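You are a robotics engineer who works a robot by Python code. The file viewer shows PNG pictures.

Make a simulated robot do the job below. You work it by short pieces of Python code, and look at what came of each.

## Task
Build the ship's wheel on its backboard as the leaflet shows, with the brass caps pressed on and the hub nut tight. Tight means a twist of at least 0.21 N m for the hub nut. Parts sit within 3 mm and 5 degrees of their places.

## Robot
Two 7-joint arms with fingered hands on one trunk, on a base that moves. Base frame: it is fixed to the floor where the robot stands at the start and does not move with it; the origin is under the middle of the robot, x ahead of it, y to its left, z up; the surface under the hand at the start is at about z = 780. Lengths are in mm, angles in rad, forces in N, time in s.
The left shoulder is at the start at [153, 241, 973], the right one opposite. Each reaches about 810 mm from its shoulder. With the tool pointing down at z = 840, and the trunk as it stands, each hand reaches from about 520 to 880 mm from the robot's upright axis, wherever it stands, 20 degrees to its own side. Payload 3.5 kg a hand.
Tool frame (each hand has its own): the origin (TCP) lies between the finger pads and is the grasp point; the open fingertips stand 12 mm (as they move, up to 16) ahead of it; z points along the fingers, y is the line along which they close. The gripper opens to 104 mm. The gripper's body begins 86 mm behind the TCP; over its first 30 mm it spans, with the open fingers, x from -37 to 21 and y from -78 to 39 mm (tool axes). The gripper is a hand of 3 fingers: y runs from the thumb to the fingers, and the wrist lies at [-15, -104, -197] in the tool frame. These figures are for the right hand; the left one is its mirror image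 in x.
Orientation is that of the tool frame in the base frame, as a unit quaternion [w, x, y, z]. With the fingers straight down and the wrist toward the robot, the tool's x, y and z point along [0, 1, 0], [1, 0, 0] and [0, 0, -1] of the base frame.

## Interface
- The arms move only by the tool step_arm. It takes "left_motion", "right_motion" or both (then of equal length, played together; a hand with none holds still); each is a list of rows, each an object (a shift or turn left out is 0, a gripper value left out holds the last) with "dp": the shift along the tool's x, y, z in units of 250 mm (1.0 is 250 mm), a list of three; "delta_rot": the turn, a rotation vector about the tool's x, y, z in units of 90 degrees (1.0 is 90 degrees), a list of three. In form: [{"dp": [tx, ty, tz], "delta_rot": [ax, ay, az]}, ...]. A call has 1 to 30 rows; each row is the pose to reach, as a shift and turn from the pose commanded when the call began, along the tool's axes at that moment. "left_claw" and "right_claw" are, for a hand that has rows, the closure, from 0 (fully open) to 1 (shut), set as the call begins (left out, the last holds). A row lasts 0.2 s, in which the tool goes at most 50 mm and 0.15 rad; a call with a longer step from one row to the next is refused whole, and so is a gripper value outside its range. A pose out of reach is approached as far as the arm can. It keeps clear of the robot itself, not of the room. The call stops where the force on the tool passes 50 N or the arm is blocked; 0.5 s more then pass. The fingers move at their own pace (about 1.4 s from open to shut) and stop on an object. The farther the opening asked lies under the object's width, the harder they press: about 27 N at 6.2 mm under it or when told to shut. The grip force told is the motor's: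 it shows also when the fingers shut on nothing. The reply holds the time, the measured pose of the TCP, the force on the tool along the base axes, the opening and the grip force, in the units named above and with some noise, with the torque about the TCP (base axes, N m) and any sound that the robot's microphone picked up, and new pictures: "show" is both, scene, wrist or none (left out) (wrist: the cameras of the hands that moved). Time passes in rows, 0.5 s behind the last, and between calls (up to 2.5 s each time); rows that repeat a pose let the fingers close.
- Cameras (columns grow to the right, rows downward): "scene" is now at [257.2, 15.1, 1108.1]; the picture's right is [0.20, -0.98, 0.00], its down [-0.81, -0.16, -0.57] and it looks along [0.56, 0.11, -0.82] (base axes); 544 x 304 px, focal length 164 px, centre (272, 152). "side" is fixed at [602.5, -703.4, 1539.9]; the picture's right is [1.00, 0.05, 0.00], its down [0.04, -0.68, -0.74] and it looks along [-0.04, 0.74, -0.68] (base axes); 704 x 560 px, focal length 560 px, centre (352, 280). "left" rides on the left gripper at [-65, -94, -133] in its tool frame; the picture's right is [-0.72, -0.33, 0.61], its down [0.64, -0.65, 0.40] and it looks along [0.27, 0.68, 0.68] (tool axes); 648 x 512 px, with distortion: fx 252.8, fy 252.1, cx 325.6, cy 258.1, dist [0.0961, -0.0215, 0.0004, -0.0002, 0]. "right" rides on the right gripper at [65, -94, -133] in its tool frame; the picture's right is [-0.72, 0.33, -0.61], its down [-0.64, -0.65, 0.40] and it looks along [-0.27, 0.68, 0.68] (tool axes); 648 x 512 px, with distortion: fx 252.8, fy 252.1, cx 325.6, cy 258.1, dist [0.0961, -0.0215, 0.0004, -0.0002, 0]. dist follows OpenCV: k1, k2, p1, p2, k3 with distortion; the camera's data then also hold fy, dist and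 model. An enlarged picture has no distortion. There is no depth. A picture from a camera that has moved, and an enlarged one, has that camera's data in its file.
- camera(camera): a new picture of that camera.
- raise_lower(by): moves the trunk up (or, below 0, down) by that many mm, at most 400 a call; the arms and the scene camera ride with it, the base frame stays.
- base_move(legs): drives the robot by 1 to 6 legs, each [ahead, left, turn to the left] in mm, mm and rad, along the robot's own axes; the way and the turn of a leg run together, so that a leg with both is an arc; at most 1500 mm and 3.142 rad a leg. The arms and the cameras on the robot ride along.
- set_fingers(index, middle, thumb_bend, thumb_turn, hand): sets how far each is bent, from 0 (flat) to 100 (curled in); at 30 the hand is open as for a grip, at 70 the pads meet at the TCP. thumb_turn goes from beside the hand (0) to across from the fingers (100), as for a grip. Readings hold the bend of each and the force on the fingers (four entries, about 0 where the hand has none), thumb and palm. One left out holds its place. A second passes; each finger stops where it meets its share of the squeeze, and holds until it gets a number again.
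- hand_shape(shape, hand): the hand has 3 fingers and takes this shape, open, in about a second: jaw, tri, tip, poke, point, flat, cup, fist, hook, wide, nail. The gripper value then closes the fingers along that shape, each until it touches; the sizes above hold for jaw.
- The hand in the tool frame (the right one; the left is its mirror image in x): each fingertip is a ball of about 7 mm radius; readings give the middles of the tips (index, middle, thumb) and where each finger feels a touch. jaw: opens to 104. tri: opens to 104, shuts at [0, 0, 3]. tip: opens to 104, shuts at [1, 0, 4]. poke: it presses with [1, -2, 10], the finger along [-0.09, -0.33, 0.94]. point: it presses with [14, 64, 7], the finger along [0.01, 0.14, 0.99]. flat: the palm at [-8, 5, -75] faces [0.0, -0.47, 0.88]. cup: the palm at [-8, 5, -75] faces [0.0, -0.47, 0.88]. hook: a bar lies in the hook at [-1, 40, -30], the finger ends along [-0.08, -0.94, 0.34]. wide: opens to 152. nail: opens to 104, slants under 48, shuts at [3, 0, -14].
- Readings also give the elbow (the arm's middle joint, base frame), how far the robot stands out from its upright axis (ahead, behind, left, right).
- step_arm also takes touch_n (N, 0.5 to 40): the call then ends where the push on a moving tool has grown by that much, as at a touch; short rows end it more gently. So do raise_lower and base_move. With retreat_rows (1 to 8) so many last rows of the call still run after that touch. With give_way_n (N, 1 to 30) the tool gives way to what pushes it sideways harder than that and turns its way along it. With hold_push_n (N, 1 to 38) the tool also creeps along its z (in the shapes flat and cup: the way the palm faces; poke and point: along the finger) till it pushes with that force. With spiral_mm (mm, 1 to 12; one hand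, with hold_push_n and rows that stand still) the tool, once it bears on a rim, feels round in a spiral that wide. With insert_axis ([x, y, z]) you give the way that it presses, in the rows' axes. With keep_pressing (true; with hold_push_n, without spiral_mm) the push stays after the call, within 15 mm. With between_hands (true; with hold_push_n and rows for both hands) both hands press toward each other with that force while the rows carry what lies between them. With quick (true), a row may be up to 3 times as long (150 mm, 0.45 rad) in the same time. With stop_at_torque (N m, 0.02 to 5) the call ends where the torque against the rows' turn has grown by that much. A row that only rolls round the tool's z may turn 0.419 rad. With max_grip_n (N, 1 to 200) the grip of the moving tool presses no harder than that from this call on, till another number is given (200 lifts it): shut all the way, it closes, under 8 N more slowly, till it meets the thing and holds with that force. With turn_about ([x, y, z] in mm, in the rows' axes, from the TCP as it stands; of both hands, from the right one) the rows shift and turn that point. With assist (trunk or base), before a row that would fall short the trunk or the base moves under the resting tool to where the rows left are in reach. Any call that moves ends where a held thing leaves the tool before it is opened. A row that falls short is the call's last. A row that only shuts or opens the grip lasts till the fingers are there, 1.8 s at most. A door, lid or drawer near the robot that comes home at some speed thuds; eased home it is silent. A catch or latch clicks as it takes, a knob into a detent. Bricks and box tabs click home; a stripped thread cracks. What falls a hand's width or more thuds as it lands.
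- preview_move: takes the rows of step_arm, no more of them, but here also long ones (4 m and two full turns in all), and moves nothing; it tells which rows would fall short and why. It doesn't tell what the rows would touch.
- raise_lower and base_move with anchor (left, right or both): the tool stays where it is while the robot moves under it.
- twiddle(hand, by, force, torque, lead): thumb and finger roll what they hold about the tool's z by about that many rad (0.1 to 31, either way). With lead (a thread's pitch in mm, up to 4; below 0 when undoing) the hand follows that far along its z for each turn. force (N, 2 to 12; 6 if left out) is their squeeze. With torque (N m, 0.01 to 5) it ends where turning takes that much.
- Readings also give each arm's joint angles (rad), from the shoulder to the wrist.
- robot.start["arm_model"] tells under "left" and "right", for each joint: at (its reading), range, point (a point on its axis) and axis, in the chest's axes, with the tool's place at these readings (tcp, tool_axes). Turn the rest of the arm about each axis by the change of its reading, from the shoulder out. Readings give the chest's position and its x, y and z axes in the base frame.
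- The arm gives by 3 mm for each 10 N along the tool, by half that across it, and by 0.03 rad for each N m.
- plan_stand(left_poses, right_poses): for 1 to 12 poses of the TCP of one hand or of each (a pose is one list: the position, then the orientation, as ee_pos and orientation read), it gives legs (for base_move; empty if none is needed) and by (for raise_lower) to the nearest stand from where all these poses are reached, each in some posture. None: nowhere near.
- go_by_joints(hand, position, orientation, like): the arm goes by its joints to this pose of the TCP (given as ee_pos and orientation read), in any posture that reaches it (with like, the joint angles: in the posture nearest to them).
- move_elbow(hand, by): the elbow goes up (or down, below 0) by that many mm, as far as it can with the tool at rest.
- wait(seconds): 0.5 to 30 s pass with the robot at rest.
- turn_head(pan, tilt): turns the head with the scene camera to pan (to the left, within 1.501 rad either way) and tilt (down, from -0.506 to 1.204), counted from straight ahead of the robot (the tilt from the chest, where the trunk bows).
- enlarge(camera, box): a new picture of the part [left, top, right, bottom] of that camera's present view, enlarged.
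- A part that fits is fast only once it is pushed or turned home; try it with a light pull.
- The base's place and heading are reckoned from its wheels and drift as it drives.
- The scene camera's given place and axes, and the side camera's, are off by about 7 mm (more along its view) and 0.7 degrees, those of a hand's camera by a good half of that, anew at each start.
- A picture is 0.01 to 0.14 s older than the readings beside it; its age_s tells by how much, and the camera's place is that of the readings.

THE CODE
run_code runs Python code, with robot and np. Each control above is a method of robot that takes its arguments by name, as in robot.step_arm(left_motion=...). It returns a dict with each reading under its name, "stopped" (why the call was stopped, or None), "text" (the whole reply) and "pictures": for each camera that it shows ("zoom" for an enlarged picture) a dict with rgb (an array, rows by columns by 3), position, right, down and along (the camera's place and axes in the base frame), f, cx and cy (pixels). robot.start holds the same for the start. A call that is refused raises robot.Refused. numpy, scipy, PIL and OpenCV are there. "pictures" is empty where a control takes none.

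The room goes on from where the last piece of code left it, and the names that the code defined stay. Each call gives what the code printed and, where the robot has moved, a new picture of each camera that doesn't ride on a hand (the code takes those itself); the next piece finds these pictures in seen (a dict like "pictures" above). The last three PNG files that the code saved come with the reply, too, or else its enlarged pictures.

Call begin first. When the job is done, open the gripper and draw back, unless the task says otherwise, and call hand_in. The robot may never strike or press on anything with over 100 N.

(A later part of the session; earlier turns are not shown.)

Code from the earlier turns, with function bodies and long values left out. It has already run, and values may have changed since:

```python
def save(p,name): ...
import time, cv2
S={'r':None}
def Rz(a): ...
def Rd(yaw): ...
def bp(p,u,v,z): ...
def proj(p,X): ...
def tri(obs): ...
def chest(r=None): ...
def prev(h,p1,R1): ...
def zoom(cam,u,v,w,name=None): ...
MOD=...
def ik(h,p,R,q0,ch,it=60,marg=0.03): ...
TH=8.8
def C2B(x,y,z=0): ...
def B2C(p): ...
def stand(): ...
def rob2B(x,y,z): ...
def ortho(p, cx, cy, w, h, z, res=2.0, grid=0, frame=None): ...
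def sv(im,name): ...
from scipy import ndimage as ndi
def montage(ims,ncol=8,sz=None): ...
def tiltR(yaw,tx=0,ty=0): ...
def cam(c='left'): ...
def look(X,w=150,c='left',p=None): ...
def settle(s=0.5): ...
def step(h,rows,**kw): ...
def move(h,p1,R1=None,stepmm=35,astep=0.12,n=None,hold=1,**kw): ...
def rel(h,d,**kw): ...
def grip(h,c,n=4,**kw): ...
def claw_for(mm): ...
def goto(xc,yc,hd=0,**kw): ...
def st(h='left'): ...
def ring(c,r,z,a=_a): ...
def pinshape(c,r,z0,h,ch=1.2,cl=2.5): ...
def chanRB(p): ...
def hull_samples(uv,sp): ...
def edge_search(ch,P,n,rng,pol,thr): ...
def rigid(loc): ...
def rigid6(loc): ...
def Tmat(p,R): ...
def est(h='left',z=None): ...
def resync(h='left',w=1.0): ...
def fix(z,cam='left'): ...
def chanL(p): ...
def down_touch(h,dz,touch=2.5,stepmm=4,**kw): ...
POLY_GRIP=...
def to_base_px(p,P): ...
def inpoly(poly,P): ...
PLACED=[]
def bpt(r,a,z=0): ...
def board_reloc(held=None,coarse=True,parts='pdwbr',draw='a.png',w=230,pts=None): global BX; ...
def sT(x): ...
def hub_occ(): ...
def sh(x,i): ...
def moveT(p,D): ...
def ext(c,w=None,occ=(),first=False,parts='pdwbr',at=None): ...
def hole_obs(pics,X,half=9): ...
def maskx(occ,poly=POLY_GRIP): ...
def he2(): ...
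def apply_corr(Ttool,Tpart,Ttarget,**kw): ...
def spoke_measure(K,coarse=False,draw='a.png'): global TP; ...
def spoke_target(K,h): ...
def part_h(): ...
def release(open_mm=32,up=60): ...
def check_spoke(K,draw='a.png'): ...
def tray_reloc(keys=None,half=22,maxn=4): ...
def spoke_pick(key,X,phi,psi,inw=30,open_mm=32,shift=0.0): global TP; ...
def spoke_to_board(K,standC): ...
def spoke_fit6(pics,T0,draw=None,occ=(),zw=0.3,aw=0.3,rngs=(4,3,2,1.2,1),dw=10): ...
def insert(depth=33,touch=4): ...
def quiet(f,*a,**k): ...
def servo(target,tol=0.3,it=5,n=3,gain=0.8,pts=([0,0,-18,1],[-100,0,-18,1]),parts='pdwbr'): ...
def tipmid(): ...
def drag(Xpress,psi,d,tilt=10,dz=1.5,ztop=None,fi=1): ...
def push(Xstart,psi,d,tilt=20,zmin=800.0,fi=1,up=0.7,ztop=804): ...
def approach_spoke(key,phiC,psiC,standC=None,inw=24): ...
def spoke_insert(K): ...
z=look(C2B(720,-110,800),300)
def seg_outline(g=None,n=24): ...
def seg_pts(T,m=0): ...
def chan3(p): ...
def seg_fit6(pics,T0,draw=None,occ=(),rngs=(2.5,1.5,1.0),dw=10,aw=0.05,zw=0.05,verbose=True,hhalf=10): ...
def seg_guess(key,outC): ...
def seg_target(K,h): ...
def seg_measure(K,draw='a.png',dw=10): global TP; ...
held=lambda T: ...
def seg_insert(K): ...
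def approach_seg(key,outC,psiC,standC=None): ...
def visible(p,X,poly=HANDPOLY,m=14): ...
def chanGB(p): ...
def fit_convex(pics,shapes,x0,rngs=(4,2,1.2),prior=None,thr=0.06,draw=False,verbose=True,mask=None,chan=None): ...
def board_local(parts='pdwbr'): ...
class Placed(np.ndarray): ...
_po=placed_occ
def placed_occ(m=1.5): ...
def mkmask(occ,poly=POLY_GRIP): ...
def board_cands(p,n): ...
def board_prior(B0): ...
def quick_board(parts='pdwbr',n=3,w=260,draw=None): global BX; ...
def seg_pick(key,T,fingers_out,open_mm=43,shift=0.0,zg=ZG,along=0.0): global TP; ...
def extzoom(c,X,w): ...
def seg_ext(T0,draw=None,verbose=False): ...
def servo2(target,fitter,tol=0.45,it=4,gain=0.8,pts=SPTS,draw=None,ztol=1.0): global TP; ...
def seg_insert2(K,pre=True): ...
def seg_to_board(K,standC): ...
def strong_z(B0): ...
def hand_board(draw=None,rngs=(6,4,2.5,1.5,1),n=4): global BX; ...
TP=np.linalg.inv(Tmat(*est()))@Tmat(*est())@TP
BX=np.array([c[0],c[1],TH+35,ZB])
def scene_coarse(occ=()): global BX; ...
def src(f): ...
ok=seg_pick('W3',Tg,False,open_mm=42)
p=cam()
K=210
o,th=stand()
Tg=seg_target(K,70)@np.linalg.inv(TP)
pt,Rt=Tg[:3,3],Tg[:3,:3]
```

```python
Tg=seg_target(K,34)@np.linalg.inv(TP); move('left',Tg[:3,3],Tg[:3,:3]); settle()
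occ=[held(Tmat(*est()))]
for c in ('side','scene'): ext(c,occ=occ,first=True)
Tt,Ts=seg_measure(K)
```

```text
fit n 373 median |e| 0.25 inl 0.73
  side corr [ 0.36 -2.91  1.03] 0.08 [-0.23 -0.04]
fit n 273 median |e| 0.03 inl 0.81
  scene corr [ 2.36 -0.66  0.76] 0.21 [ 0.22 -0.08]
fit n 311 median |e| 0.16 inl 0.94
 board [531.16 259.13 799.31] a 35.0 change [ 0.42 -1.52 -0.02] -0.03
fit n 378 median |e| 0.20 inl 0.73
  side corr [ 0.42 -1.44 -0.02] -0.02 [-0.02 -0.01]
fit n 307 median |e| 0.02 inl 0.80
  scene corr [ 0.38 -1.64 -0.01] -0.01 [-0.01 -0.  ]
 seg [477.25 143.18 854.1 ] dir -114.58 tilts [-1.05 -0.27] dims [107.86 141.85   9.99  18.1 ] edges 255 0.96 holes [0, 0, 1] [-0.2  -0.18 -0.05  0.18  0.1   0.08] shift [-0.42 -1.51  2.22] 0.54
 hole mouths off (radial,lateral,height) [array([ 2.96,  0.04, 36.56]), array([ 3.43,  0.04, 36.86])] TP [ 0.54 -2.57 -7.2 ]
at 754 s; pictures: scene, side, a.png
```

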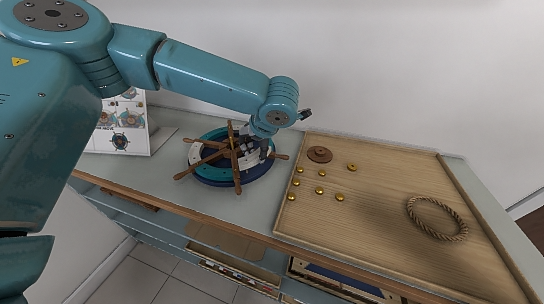

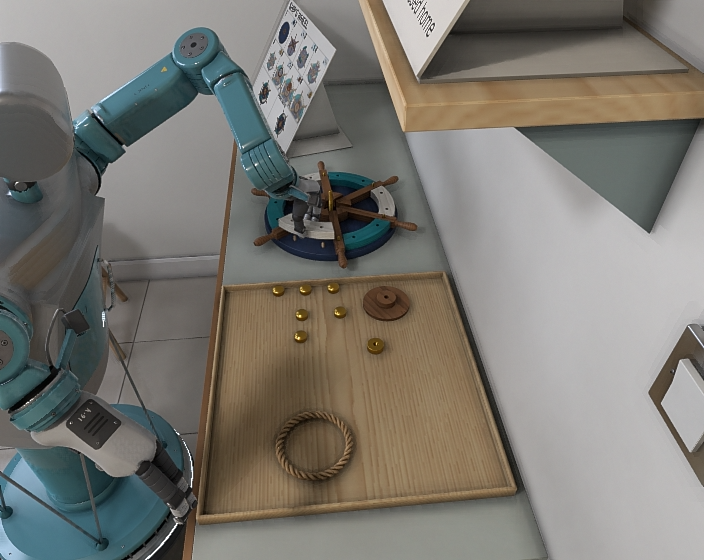

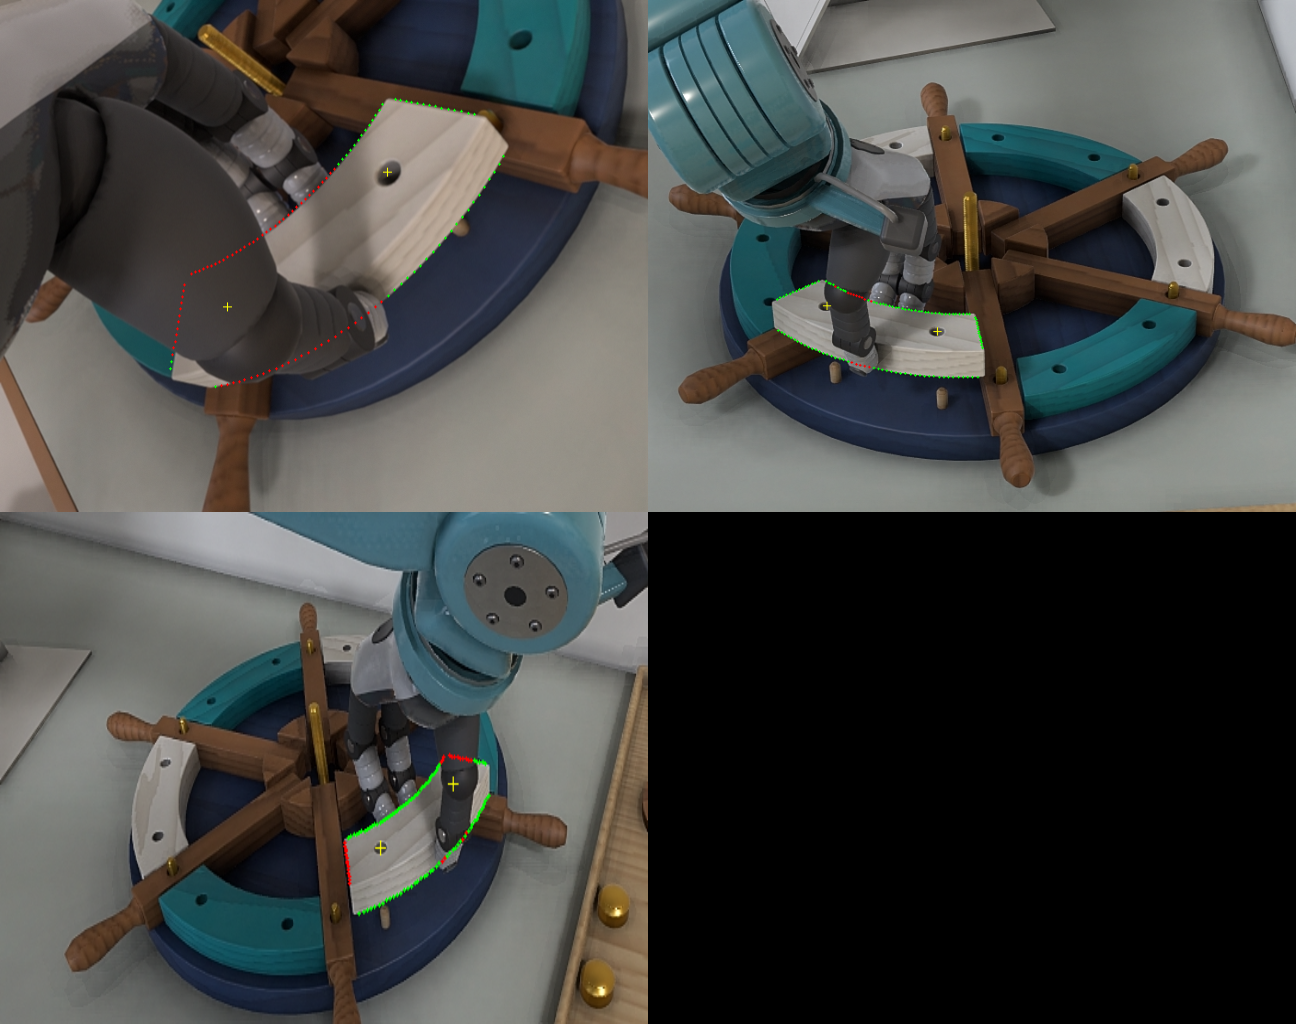

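```python
print(seg_insert(K)); print(PLACED)
```

```text
err [ 3.04  0.05 14.66  3.5   0.06 14.97]
  err [0.16 0.27 3.37 0.65 0.27 3.27]
  err [-1.05  0.21  0.14 -1.13  0.21 -0.01]
  err [-0.86  0.15  1.86 -0.88  0.15  1.74]
  err [0.6  0.17 0.72 0.56 0.17 0.6 ]
  err [ 0.48 -0.07 -0.43  0.43 -0.07 -0.1 ]
  err [-0.12 -0.04 -0.36 -0.15 -0.04 -0.06]
  err [-0.43 -0.46 -0.14 -0.5  -0.46  0.19]
  err [-0.18 -0.32  0.23 -0.27 -0.32  0.17]
fit n 329 median |e| 0.15 inl 0.85
 board [531.02 259.84 799.42] a 34.97 change [-0.3   0.    0.22] -0.04
fit n 345 median |e| 0.22 inl 0.69
  side corr [ 0.38 -0.32 -0.15] -0.2 [0.09 0.01]
fit n 284 median |e| 0.01 inl 0.83
  scene corr [ 0.38 -0.21  0.05] -0.08 [-0.01 -0.  ]
 seg [477.96 146.49 826.19] dir -114.6 tilts [-0.23  1.15] dims [107.87 141.84   9.98  18.1 ] edges 256 0.94 holes [0, 0, 1] [-0.37 -0.    0.17  0.12  0.07 -0.03] shift [-0.01 -0.3   0.13] 0.52
 hole mouths off (radial,lateral,height) [array([-0.02,  0.21,  9.4 ]), array([0.48, 0.23, 8.1 ])] TP [ 0.48 -2.94 -7.55]
left C [479.25 148.43 818.8 ] yaw 64.1 z-axis [ 0.01  0.01 -1.  ] F [-0.54 -1.54 -0.9 ] T [-0.03, 0.03, -0.02] open 29.6 grip 17.0 ff [8.8, 5.0, 0.0, 0.0, 14.3, 0.1] q [2.381, 0.459, -2.093, 1.894, 1.452, -1.665, 2.445]
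STOPPED: stopped in row 7 (left hand): the force on the tool changed by as much as was asked; the commanded pose now lies on the row's line, as far along as the tool got
left C [479.77 148.55 810.3 ] yaw 64.4 z-axis [ 0.02  0.01 -1.  ] F [-0.21 -0.68  1.7 ] T [-0.04, 0.02, -0.01] open 29.6 grip 15.9 ff [9.0, 5.4, 0.0, 0.1, 14.8, 0.0] q [2.363, 0.456, -2.096, 1.894, 1.436, -1.66, 2.463]
bottom above board 0.8752743224168853
True
[('spoke', -120), ('spoke', 0), ('spoke', 60), ('spoke', -60), ('spoke', -180), ('spoke', 120), ('seg', 150), ('seg', 30), ('seg', -90), ('seg', -30), ('seg', 90), ('seg', 210)]
at 773 s; pictures: scene, side, a.png
```

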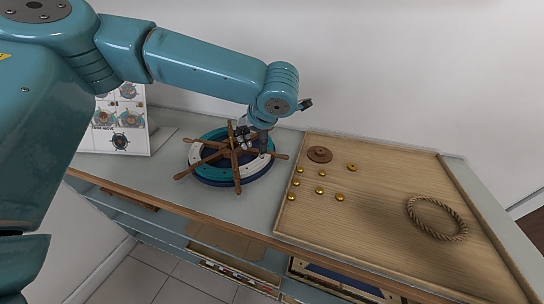

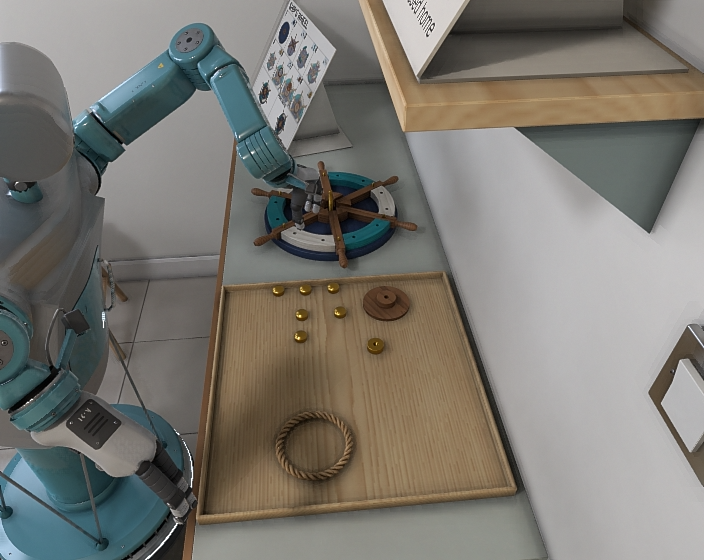

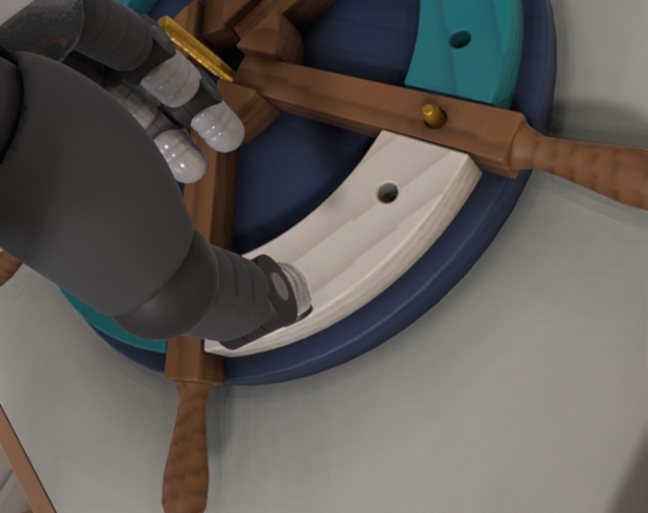

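```python
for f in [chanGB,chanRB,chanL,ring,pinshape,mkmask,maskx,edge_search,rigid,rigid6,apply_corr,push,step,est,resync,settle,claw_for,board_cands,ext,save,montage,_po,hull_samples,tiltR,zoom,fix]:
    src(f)
z1=zoom('scene',125,120,80); z2=zoom('side',320,312,160); z3=zoom('side',290,70,170)
sv(montage([cv2.resize(z['rgb'],(648,int(648*z['rgb'].shape[0]/z['rgb'].shape[1])))[:512] for z in (z2,z3)],2),'a.png')
```

```text
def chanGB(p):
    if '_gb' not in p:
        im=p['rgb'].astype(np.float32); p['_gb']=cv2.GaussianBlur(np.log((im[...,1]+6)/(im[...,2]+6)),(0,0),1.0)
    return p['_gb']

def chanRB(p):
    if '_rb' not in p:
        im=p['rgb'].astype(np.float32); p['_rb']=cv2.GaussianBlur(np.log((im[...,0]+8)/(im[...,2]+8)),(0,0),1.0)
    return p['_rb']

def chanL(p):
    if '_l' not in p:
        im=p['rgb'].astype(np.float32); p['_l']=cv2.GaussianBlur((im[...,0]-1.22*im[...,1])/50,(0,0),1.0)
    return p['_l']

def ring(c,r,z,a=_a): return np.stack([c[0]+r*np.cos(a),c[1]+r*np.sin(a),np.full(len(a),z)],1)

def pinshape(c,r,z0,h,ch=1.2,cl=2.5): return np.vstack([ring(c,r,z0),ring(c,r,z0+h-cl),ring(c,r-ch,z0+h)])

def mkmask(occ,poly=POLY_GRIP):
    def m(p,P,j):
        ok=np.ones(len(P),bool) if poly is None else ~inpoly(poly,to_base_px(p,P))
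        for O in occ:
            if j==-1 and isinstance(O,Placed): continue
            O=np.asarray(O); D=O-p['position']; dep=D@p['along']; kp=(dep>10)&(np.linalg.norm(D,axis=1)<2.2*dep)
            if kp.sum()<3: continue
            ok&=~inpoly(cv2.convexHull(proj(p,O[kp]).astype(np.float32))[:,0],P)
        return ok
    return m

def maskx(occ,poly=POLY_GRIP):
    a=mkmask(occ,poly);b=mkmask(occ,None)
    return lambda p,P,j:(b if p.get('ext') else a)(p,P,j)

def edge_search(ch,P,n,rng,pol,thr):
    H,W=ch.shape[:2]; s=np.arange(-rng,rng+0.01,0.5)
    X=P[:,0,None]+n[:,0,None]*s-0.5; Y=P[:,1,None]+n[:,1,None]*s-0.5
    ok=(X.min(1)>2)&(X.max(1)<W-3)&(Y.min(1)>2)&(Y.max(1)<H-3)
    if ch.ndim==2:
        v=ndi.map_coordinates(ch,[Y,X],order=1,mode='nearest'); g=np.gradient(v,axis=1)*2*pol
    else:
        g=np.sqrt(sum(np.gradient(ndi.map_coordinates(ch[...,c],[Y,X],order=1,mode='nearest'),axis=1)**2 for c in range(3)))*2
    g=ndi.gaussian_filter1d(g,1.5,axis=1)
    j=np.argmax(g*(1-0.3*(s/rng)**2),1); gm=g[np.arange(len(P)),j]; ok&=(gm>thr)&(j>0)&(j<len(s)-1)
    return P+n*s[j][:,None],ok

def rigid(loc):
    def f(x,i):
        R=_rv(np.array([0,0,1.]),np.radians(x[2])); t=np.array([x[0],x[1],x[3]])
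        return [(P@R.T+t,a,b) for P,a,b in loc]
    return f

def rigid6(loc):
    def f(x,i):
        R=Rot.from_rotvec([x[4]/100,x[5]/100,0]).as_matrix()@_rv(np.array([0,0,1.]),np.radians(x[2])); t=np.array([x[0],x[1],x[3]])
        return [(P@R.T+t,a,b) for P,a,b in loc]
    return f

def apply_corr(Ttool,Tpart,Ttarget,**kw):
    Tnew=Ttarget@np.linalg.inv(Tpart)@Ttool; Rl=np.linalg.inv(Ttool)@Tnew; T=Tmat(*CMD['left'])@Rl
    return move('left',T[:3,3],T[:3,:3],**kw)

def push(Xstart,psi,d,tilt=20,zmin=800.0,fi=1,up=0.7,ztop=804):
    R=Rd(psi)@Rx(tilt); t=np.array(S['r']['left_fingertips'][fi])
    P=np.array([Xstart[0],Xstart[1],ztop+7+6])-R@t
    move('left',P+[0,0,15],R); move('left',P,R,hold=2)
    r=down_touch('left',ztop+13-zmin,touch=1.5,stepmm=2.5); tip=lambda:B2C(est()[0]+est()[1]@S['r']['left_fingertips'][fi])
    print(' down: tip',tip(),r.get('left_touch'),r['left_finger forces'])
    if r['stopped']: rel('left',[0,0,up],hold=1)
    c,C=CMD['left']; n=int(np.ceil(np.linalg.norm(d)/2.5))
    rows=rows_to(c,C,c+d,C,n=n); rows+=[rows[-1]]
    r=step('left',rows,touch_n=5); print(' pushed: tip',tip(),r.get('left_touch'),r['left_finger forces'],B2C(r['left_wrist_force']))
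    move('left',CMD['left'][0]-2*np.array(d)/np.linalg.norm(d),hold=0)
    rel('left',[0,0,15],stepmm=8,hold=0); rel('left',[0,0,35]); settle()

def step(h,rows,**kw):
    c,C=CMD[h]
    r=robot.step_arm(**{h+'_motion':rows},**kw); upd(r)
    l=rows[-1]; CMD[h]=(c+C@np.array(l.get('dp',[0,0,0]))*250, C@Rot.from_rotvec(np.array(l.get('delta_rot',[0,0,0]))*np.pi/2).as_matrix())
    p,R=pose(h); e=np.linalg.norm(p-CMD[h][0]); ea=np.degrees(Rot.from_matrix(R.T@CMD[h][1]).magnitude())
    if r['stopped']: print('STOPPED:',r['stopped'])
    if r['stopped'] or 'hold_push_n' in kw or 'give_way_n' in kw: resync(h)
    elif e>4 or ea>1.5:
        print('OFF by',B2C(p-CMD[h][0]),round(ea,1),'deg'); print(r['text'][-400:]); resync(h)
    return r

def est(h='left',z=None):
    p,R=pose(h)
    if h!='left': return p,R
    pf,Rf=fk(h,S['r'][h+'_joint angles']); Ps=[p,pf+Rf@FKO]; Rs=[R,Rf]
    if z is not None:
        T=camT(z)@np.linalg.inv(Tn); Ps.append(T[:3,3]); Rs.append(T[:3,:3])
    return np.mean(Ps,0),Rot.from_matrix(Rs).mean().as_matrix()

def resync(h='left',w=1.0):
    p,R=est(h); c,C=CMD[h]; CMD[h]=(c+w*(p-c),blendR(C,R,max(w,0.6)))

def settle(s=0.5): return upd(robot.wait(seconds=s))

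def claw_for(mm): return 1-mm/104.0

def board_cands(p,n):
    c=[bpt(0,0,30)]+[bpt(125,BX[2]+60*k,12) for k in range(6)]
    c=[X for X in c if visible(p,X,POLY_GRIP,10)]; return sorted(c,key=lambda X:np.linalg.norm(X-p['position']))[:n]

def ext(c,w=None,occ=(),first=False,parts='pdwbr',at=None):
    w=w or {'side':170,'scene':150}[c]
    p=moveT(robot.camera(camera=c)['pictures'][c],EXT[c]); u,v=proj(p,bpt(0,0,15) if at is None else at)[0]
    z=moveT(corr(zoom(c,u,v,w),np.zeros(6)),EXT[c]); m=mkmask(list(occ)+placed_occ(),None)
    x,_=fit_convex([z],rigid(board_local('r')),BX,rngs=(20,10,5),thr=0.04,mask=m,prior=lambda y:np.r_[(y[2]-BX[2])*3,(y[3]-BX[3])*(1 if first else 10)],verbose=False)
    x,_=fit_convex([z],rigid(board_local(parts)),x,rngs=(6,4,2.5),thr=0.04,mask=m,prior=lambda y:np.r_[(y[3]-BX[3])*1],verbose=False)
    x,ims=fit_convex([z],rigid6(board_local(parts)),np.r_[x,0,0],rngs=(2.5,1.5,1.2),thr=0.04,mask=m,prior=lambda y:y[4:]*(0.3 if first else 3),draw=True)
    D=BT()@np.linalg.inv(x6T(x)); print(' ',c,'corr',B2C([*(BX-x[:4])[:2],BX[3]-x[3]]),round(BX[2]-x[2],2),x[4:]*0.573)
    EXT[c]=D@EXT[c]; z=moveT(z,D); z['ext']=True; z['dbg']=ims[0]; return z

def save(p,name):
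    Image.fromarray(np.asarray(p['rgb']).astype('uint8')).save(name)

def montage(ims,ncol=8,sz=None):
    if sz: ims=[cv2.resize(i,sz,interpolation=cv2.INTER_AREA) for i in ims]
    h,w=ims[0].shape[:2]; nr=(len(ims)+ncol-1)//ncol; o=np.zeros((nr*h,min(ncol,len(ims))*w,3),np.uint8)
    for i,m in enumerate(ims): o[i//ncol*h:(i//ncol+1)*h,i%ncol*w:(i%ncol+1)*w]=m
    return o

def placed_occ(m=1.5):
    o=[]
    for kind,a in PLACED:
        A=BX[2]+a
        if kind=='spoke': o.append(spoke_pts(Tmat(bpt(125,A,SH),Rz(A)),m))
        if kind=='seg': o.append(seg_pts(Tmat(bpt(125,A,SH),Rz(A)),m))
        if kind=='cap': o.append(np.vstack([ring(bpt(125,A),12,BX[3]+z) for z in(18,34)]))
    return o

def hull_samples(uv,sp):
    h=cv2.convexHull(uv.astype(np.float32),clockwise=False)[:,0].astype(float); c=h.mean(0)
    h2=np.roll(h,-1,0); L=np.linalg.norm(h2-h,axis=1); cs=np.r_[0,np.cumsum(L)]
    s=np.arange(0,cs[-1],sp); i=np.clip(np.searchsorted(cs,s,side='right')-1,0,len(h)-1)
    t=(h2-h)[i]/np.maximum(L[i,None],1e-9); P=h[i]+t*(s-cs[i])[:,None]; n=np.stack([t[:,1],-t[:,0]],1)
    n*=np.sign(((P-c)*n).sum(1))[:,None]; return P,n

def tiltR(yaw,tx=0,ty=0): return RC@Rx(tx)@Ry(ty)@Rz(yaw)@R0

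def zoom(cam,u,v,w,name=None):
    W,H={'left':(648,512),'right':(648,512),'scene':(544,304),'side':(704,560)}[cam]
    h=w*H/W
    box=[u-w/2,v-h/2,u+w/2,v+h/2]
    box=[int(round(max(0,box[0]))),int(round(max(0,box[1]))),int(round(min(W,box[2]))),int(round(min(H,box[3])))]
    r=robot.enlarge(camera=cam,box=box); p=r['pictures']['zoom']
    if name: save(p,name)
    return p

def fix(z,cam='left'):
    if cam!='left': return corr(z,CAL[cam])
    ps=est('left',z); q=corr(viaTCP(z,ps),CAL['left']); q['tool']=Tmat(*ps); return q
at 773 s; pictures: a.png
```

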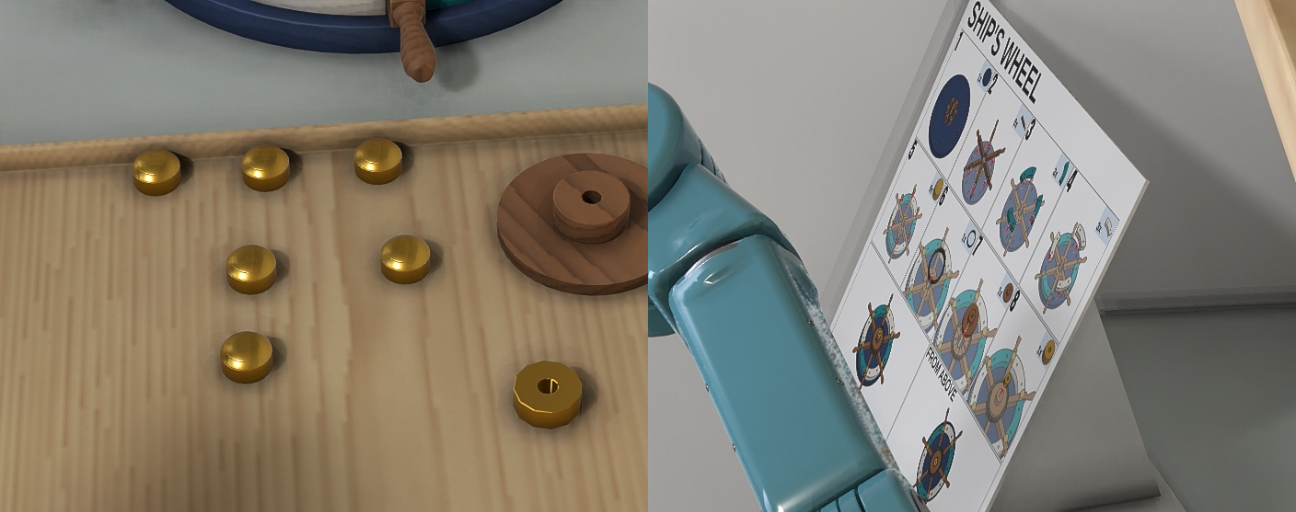

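```python
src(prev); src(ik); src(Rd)
print(robot.start['arm_model']['left'])
rel('left',[0,0,30]); st()
```

```text
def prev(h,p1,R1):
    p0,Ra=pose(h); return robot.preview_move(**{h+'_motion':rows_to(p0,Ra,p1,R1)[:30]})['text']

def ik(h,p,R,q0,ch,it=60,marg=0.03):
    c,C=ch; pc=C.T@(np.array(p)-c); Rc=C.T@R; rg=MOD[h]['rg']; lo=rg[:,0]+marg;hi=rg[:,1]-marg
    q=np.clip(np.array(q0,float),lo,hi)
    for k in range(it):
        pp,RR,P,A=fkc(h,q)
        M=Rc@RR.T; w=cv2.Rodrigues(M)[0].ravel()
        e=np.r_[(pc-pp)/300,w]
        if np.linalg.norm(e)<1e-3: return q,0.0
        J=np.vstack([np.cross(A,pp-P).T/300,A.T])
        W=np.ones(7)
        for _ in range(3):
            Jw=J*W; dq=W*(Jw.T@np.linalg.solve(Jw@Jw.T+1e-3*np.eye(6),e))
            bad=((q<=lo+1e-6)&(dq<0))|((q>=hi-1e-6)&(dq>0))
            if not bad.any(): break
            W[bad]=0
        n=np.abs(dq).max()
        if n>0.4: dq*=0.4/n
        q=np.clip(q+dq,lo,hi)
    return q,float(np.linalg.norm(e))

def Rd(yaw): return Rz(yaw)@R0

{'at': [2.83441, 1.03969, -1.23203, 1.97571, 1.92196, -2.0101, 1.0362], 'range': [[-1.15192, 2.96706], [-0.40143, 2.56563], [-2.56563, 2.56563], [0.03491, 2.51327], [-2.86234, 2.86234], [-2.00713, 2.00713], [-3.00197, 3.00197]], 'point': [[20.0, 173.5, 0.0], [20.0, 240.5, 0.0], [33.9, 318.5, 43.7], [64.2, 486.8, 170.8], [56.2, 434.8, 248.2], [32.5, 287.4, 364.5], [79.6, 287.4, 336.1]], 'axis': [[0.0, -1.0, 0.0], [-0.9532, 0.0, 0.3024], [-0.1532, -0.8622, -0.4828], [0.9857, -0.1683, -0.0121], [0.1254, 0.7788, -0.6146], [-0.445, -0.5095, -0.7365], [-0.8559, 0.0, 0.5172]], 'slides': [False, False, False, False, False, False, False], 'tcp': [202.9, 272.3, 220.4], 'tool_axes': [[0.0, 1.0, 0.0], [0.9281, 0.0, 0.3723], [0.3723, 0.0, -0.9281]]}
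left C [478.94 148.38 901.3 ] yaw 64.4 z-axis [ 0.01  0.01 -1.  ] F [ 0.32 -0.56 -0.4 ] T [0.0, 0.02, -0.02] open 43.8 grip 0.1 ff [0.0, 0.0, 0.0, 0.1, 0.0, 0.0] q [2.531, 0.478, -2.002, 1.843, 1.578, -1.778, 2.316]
at 774 s; pictures: scene, side
```

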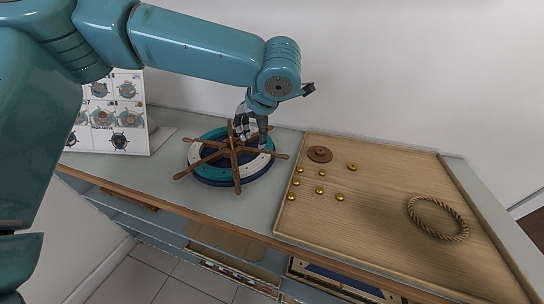

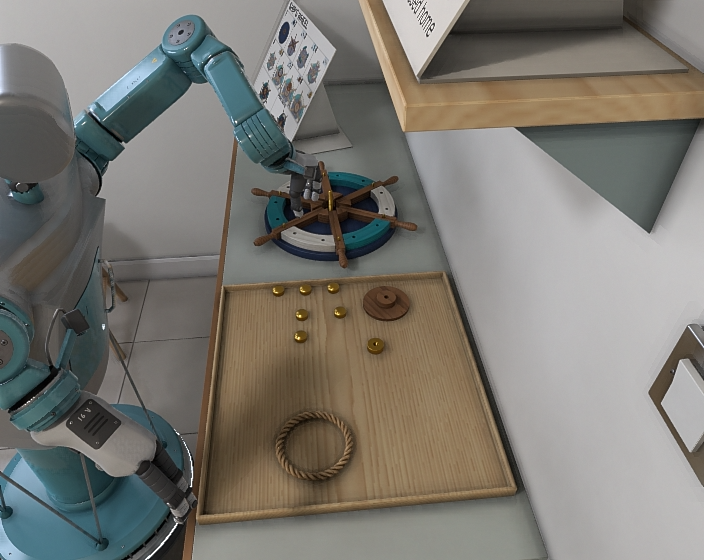

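```python
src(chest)
ch=chest(); q0=np.array(S['r']['left_joint angles']); rg=MOD['left']['rg']
def reach(XC,psi,ch=ch,q0=np.array([2.3,0.7,-1.9,2.1,1.2,-1.4,1.5])):
    q,e=ik('left',C2B(XC),Rd(TH+psi),q0,ch)
    m=np.minimum(q-rg[:,0],rg[:,1]-q); return e,m.min(),q
tg={'c1':(455,-108,800),'c3':(526,-58,800),'c4':(416,12,800),'c6':(520,12,800),'cover':(618,-42,812),'nut':(585,-148,800)}
for k in range(6): tg['p%d'%(60*k)]=tuple(B2C(bpt(125,BX[2]+60*k,30)))
tg['hub']=tuple(B2C(bpt(0,0,50)))
for k,X in tg.items():
    print(k,np.round(X),[ (psi,round(reach(X,psi)[1],2) if reach(X,psi)[0]<2e-3 else 'X') for psi in (-60,-40,-20,0,20,40)])
z=zoom('scene',110,120,90); z4=zoom('side',440,30,150)
sv(np.vstack([cv2.resize(z['rgb'],(1088,608))]),'a.png')
```

```text
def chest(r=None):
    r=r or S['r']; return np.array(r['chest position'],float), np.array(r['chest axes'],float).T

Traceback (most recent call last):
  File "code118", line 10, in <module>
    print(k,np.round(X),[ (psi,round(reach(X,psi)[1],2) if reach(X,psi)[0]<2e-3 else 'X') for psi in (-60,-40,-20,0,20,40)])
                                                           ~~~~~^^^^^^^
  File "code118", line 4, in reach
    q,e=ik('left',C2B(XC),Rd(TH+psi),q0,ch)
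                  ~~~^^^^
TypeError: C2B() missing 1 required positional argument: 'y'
at 774 s; pictures: none, as the robot has not moved
```

```python
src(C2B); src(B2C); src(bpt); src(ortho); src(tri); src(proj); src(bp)
def reach(XC,psi,ch=ch,q0=np.array([2.3,0.7,-1.9,2.1,1.2,-1.4,1.5])):
    q,e=ik('left',C2B(*XC),Rd(TH+psi),q0,ch)
    m=np.minimum(q-rg[:,0],rg[:,1]-q); return e,m.min(),q
for k,X in tg.items():
    print(k,np.round(X),[ (psi,round(float(reach(X,psi)[1]),2) if reach(X,psi)[0]<2e-3 else 'X') for psi in (-60,-40,-20,0,20,40)])
z=zoom('scene',110,120,90)
sv(np.vstack([cv2.resize(z['rgb'],(1088,608))]),'a.png')
```

```text
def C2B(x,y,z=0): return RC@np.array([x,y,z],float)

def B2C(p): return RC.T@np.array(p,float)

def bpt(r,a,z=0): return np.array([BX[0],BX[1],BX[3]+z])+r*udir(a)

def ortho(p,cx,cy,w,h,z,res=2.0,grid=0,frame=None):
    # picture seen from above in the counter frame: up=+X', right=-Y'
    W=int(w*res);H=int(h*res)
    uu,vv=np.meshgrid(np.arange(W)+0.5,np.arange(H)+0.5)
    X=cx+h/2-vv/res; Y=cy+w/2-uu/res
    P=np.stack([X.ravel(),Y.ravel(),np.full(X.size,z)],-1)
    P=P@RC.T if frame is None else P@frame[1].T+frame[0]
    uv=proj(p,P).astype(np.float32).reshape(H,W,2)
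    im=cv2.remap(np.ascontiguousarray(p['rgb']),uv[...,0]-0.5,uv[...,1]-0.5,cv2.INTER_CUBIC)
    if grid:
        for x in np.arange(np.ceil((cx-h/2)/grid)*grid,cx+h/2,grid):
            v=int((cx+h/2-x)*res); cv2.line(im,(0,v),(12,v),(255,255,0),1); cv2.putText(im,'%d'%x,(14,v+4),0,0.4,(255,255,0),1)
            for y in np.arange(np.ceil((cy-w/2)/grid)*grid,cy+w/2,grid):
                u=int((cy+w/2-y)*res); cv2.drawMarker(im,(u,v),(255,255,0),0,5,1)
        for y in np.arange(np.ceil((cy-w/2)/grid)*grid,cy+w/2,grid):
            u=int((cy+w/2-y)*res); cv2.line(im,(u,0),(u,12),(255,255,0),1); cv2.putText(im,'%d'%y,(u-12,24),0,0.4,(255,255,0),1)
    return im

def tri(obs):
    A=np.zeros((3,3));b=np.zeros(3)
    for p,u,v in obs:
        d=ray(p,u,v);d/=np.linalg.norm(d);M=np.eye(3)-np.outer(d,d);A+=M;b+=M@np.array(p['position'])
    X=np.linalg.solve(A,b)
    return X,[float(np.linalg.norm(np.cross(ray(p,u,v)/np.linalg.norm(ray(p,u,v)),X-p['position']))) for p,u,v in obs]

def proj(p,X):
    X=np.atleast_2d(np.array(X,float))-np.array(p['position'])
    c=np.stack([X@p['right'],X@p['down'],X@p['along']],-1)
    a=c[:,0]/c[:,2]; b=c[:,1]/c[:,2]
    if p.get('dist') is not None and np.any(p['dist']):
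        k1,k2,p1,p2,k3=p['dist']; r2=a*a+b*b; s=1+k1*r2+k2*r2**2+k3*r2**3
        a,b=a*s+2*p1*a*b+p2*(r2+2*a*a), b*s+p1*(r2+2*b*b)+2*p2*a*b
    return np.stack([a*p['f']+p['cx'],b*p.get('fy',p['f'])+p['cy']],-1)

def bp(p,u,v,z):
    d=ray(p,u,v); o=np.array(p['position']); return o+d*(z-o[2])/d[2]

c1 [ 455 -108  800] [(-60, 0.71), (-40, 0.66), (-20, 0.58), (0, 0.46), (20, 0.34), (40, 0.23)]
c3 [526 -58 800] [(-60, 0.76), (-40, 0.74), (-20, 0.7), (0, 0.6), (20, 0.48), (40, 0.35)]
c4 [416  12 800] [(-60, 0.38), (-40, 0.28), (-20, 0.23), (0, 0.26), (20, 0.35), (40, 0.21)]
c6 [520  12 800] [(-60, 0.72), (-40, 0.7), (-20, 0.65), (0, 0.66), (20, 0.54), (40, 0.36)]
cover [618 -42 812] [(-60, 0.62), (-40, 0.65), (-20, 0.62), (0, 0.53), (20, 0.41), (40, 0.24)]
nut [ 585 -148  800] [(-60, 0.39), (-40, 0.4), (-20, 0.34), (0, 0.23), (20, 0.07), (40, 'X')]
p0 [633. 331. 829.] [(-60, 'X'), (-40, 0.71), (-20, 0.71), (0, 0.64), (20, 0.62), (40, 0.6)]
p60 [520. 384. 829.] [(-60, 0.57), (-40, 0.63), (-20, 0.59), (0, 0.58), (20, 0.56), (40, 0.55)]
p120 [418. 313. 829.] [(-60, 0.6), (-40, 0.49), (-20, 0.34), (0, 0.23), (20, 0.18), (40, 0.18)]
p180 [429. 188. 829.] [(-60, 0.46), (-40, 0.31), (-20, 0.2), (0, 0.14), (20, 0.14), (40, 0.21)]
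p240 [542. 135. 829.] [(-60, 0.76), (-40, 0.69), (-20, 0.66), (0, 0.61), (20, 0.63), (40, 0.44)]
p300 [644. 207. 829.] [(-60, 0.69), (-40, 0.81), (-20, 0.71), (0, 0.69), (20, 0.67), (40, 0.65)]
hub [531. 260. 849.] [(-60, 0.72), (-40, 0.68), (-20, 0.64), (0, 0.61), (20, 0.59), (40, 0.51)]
at 774 s; pictures: a.png
```

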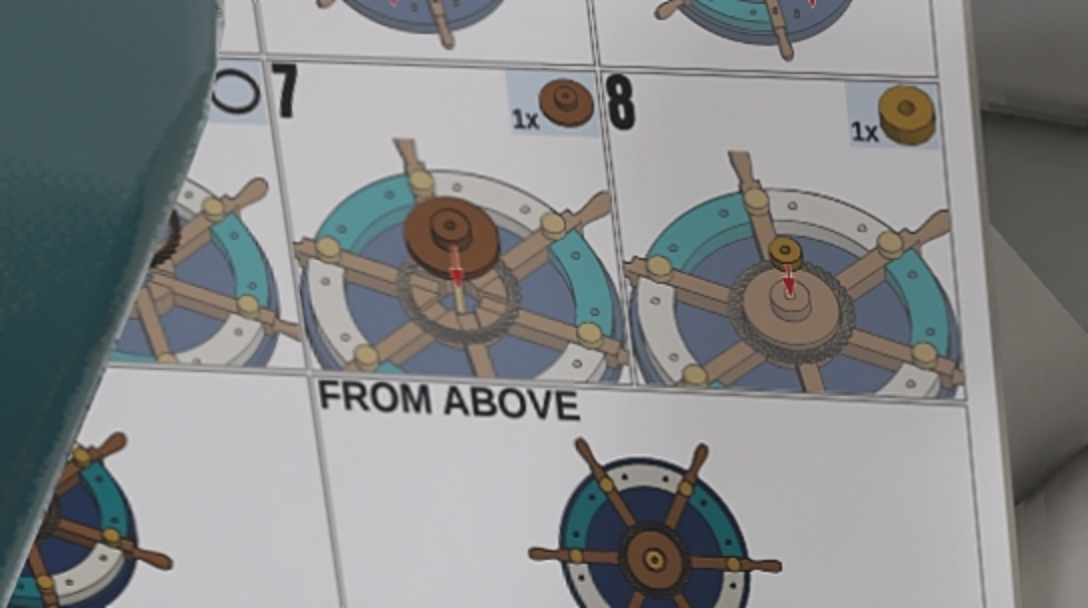

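```python
held=None
move('left',C2B(470,80,905),Rd(TH+10))
move('left',C2B(480,60,880),Rd(TH-10)); settle(); st()
p=cam(); save(p,'a.png'); V1=[p]+[look(C2B(*X),230,p=p) for X in [(480,-60,793),(470,10,793)]]
sv(montage([v['rgb'][:512] for v in V1[1:]],2),'b.png')
```

```text
left C [480.22  60.55 878.9 ] yaw -9.8 z-axis [ 0. -0. -1.] F [-0.62 -0.71  0.3 ] T [0.04, 0.02, 0.01] open 43.8 grip 0.1 ff [0.0, 0.1, 0.0, 0.1, 0.0, 0.0] q [2.445, 0.667, -1.902, 2.072, 1.297, -1.159, 1.321]
at 777 s; pictures: scene, side, a.png, b.png
```

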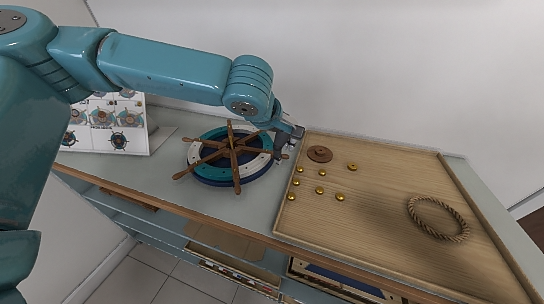

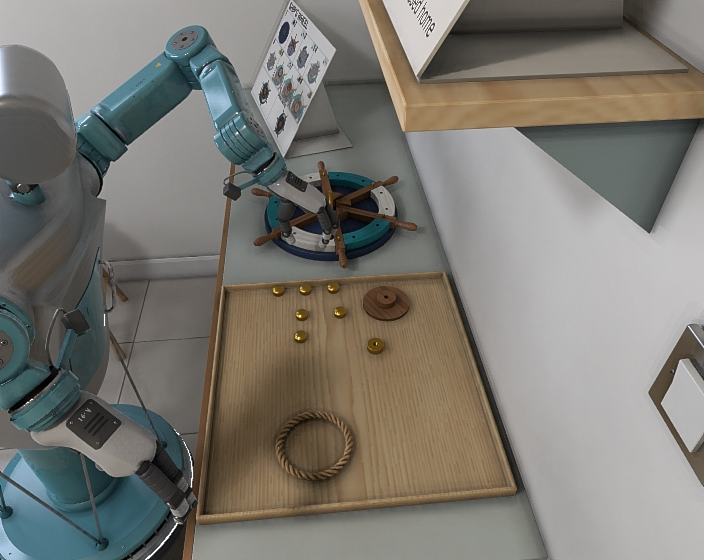

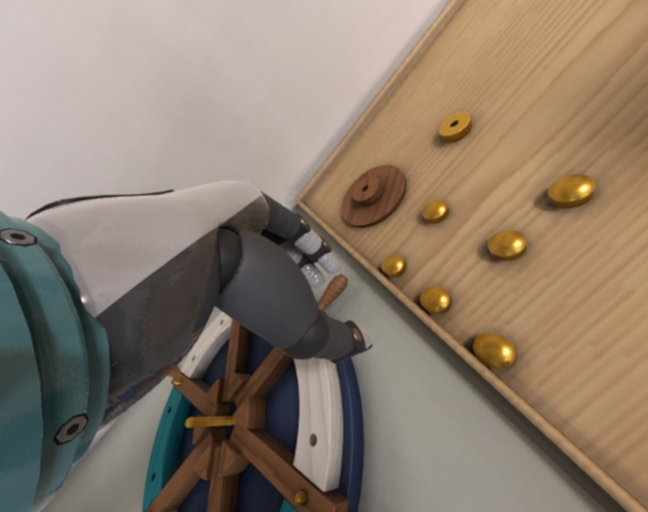

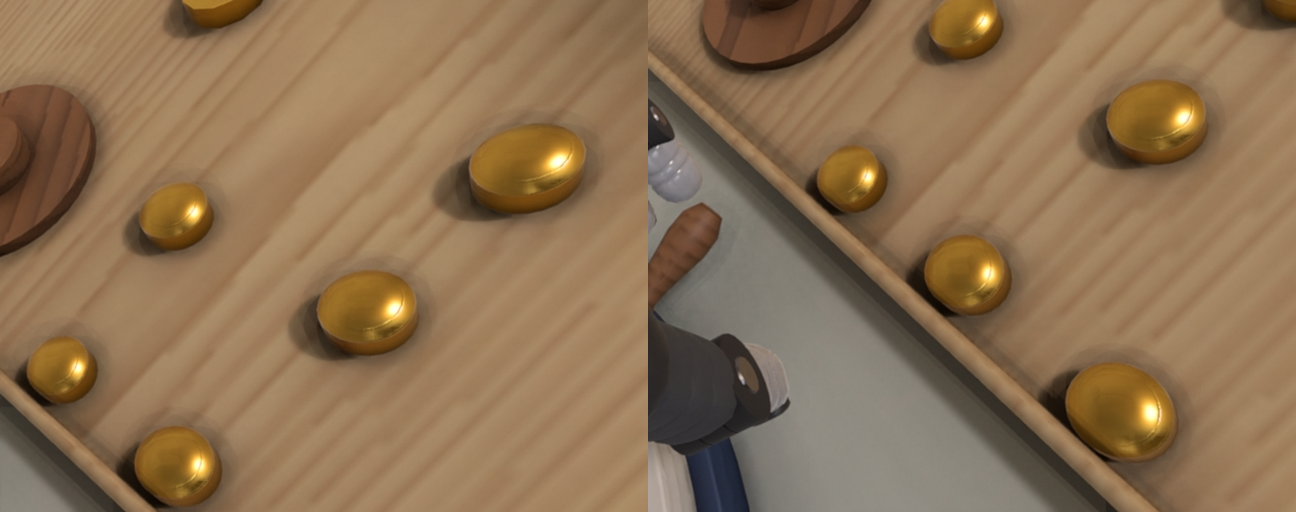

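```python
_c36=np.linspace(0,2*np.pi,48,endpoint=False)
def capshape(r=11,h1=9,h2=4,m=0):
    c=np.zeros(2); o=[ring(c,r+m,-m,_c36),ring(c,r+m,h1,_c36)]
    for t in (20,40,60,80): o.append(ring(c,(r+m)*np.cos(np.radians(t)),h1+(h2+m)*np.sin(np.radians(t)),_c36[::2]))
    return np.vstack(o)
def blobs(p,z,thr=0.75,amin=60):
    m=(chanGB(p)>thr).astype(np.uint8); m=cv2.morphologyEx(m,cv2.MORPH_CLOSE,np.ones((5,5),np.uint8)); m=ndi.binary_fill_holes(m).astype(np.uint8)
    n,l,stt,ce=cv2.connectedComponentsWithStats(m); return [B2C(bp(p,ce[i,0]+.5,ce[i,1]+.5,z)) for i in range(1,n) if stt[i,4]>amin]
for b in blobs(V1[0],793): print(b)
move('left',C2B(400,-60,860),Rd(TH-10)); settle(); st()
p=cam(); save(p,'a.png'); 
for b in blobs(p,793): print(b)
P2=p
```

```text
[ 589.12 -134.84  793.  ]
[ 459.34 -102.6   793.  ]
[531.74 -48.21 793.  ]
[461.9  -49.61 793.  ]
[522.43  18.49 793.  ]
[469.42  17.84 793.  ]
[418.03  18.49 793.  ]
[563.71 310.19 793.  ]
[436.01 211.14 793.  ]
left C [400.49 -58.96 859.  ] yaw -9.9 z-axis [ 0. -0. -1.] F [ 0.18 -0.13 -0.5 ] T [0.01, 0.0, 0.01] open 43.8 grip 0.2 ff [0.1, 0.0, 0.0, 0.0, 0.1, 0.0] q [2.407, 0.271, -1.819, 2.14, 1.253, -1.307, 1.778]
[ 587.3  -135.44  793.  ]
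[ 457.75 -103.51  793.  ]
[460.27 -50.36 793.  ]
[414.76  17.97 793.  ]
[585.3  343.59 793.  ]
at 780 s; pictures: scene, side, a.png
```

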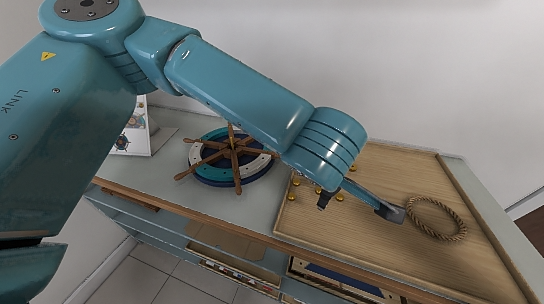

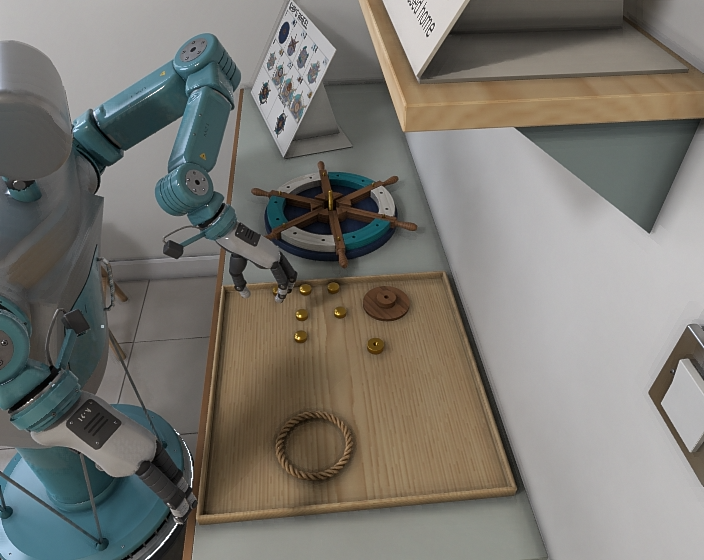

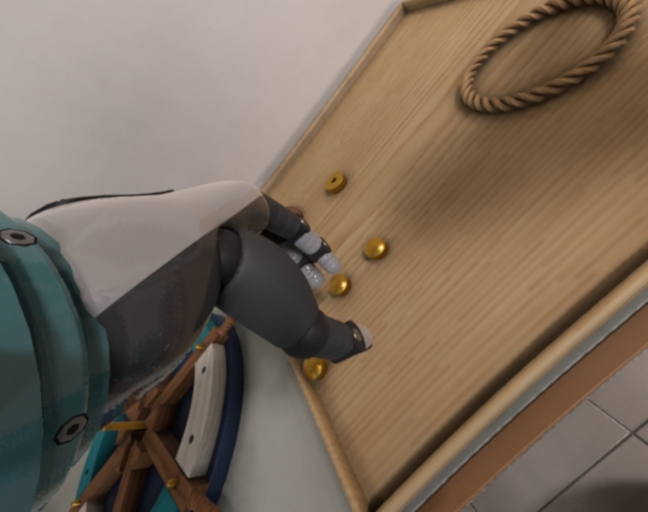

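```python
CAPS={'a':(459,-103),'b':(461,-50),'c':(531,-48.5),'d':(417.5,18.3),'e':(469,17.8),'f':(522,18.5)}
V2=[look(C2B(459,-78,793),140,p=P2)]
for c in ('side','scene'): ext(c)
E1=extzoom('side',C2B(480,-45,793),118)
pics=V1[1:]+V2+[E1]
keys=list(CAPS)
def shp(x,i):
    sh=capshape(x[13],x[14],x[15]); off=np.array([x[16],x[17],0]) if i==3 else (np.array([x[18],x[19],0]) if i==2 else 0)
    return [(sh+[x[2*j],x[2*j+1],x[12]]+off,(-1,chanGB),0.7) for j in range(6)]
x0=np.r_[np.concatenate([C2B(*CAPS[k])[:2] for k in keys]),786,11,9,4,0,0,0,0]
def mk(p,P,j): return np.ones(len(P),bool) if p.get('ext') else ~inpoly(POLY_GRIP,to_base_px(p,P))
x,ims=fit_convex(pics,shp,x0,rngs=(5,3,2,1.2,1),mask=mk,draw=True,prior=lambda y:np.r_[(y[12]-786)*3,y[18:20]*1,y[16:18]*0.1])
sv(montage(ims,2),'a.png'); print(x[12:]); print([B2C([x[2*j],x[2*j+1],0])[:2] for j in range(6)])
```

```text
fit n 392 median |e| 0.25 inl 0.69
  side corr [ 0.1  -0.18  0.14] 0.14 [ 0.02 -0.01]
fit n 291 median |e| 0.01 inl 0.85
  scene corr [-0.    0.02 -0.11] 0.03 [-0.01 -0.  ]
fit n 1763 median |e| 0.09 inl 0.98
[787.2   11.03   8.88   2.26   0.29   1.32  -0.35  -0.15]
[array([ 460.57, -103.37]), array([463.  , -49.81]), array([533.88, -48.63]), array([418.04,  18.04]), array([470.21,  17.09]), array([524.38,  17.94])]
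at 780 s; pictures: a.png
```

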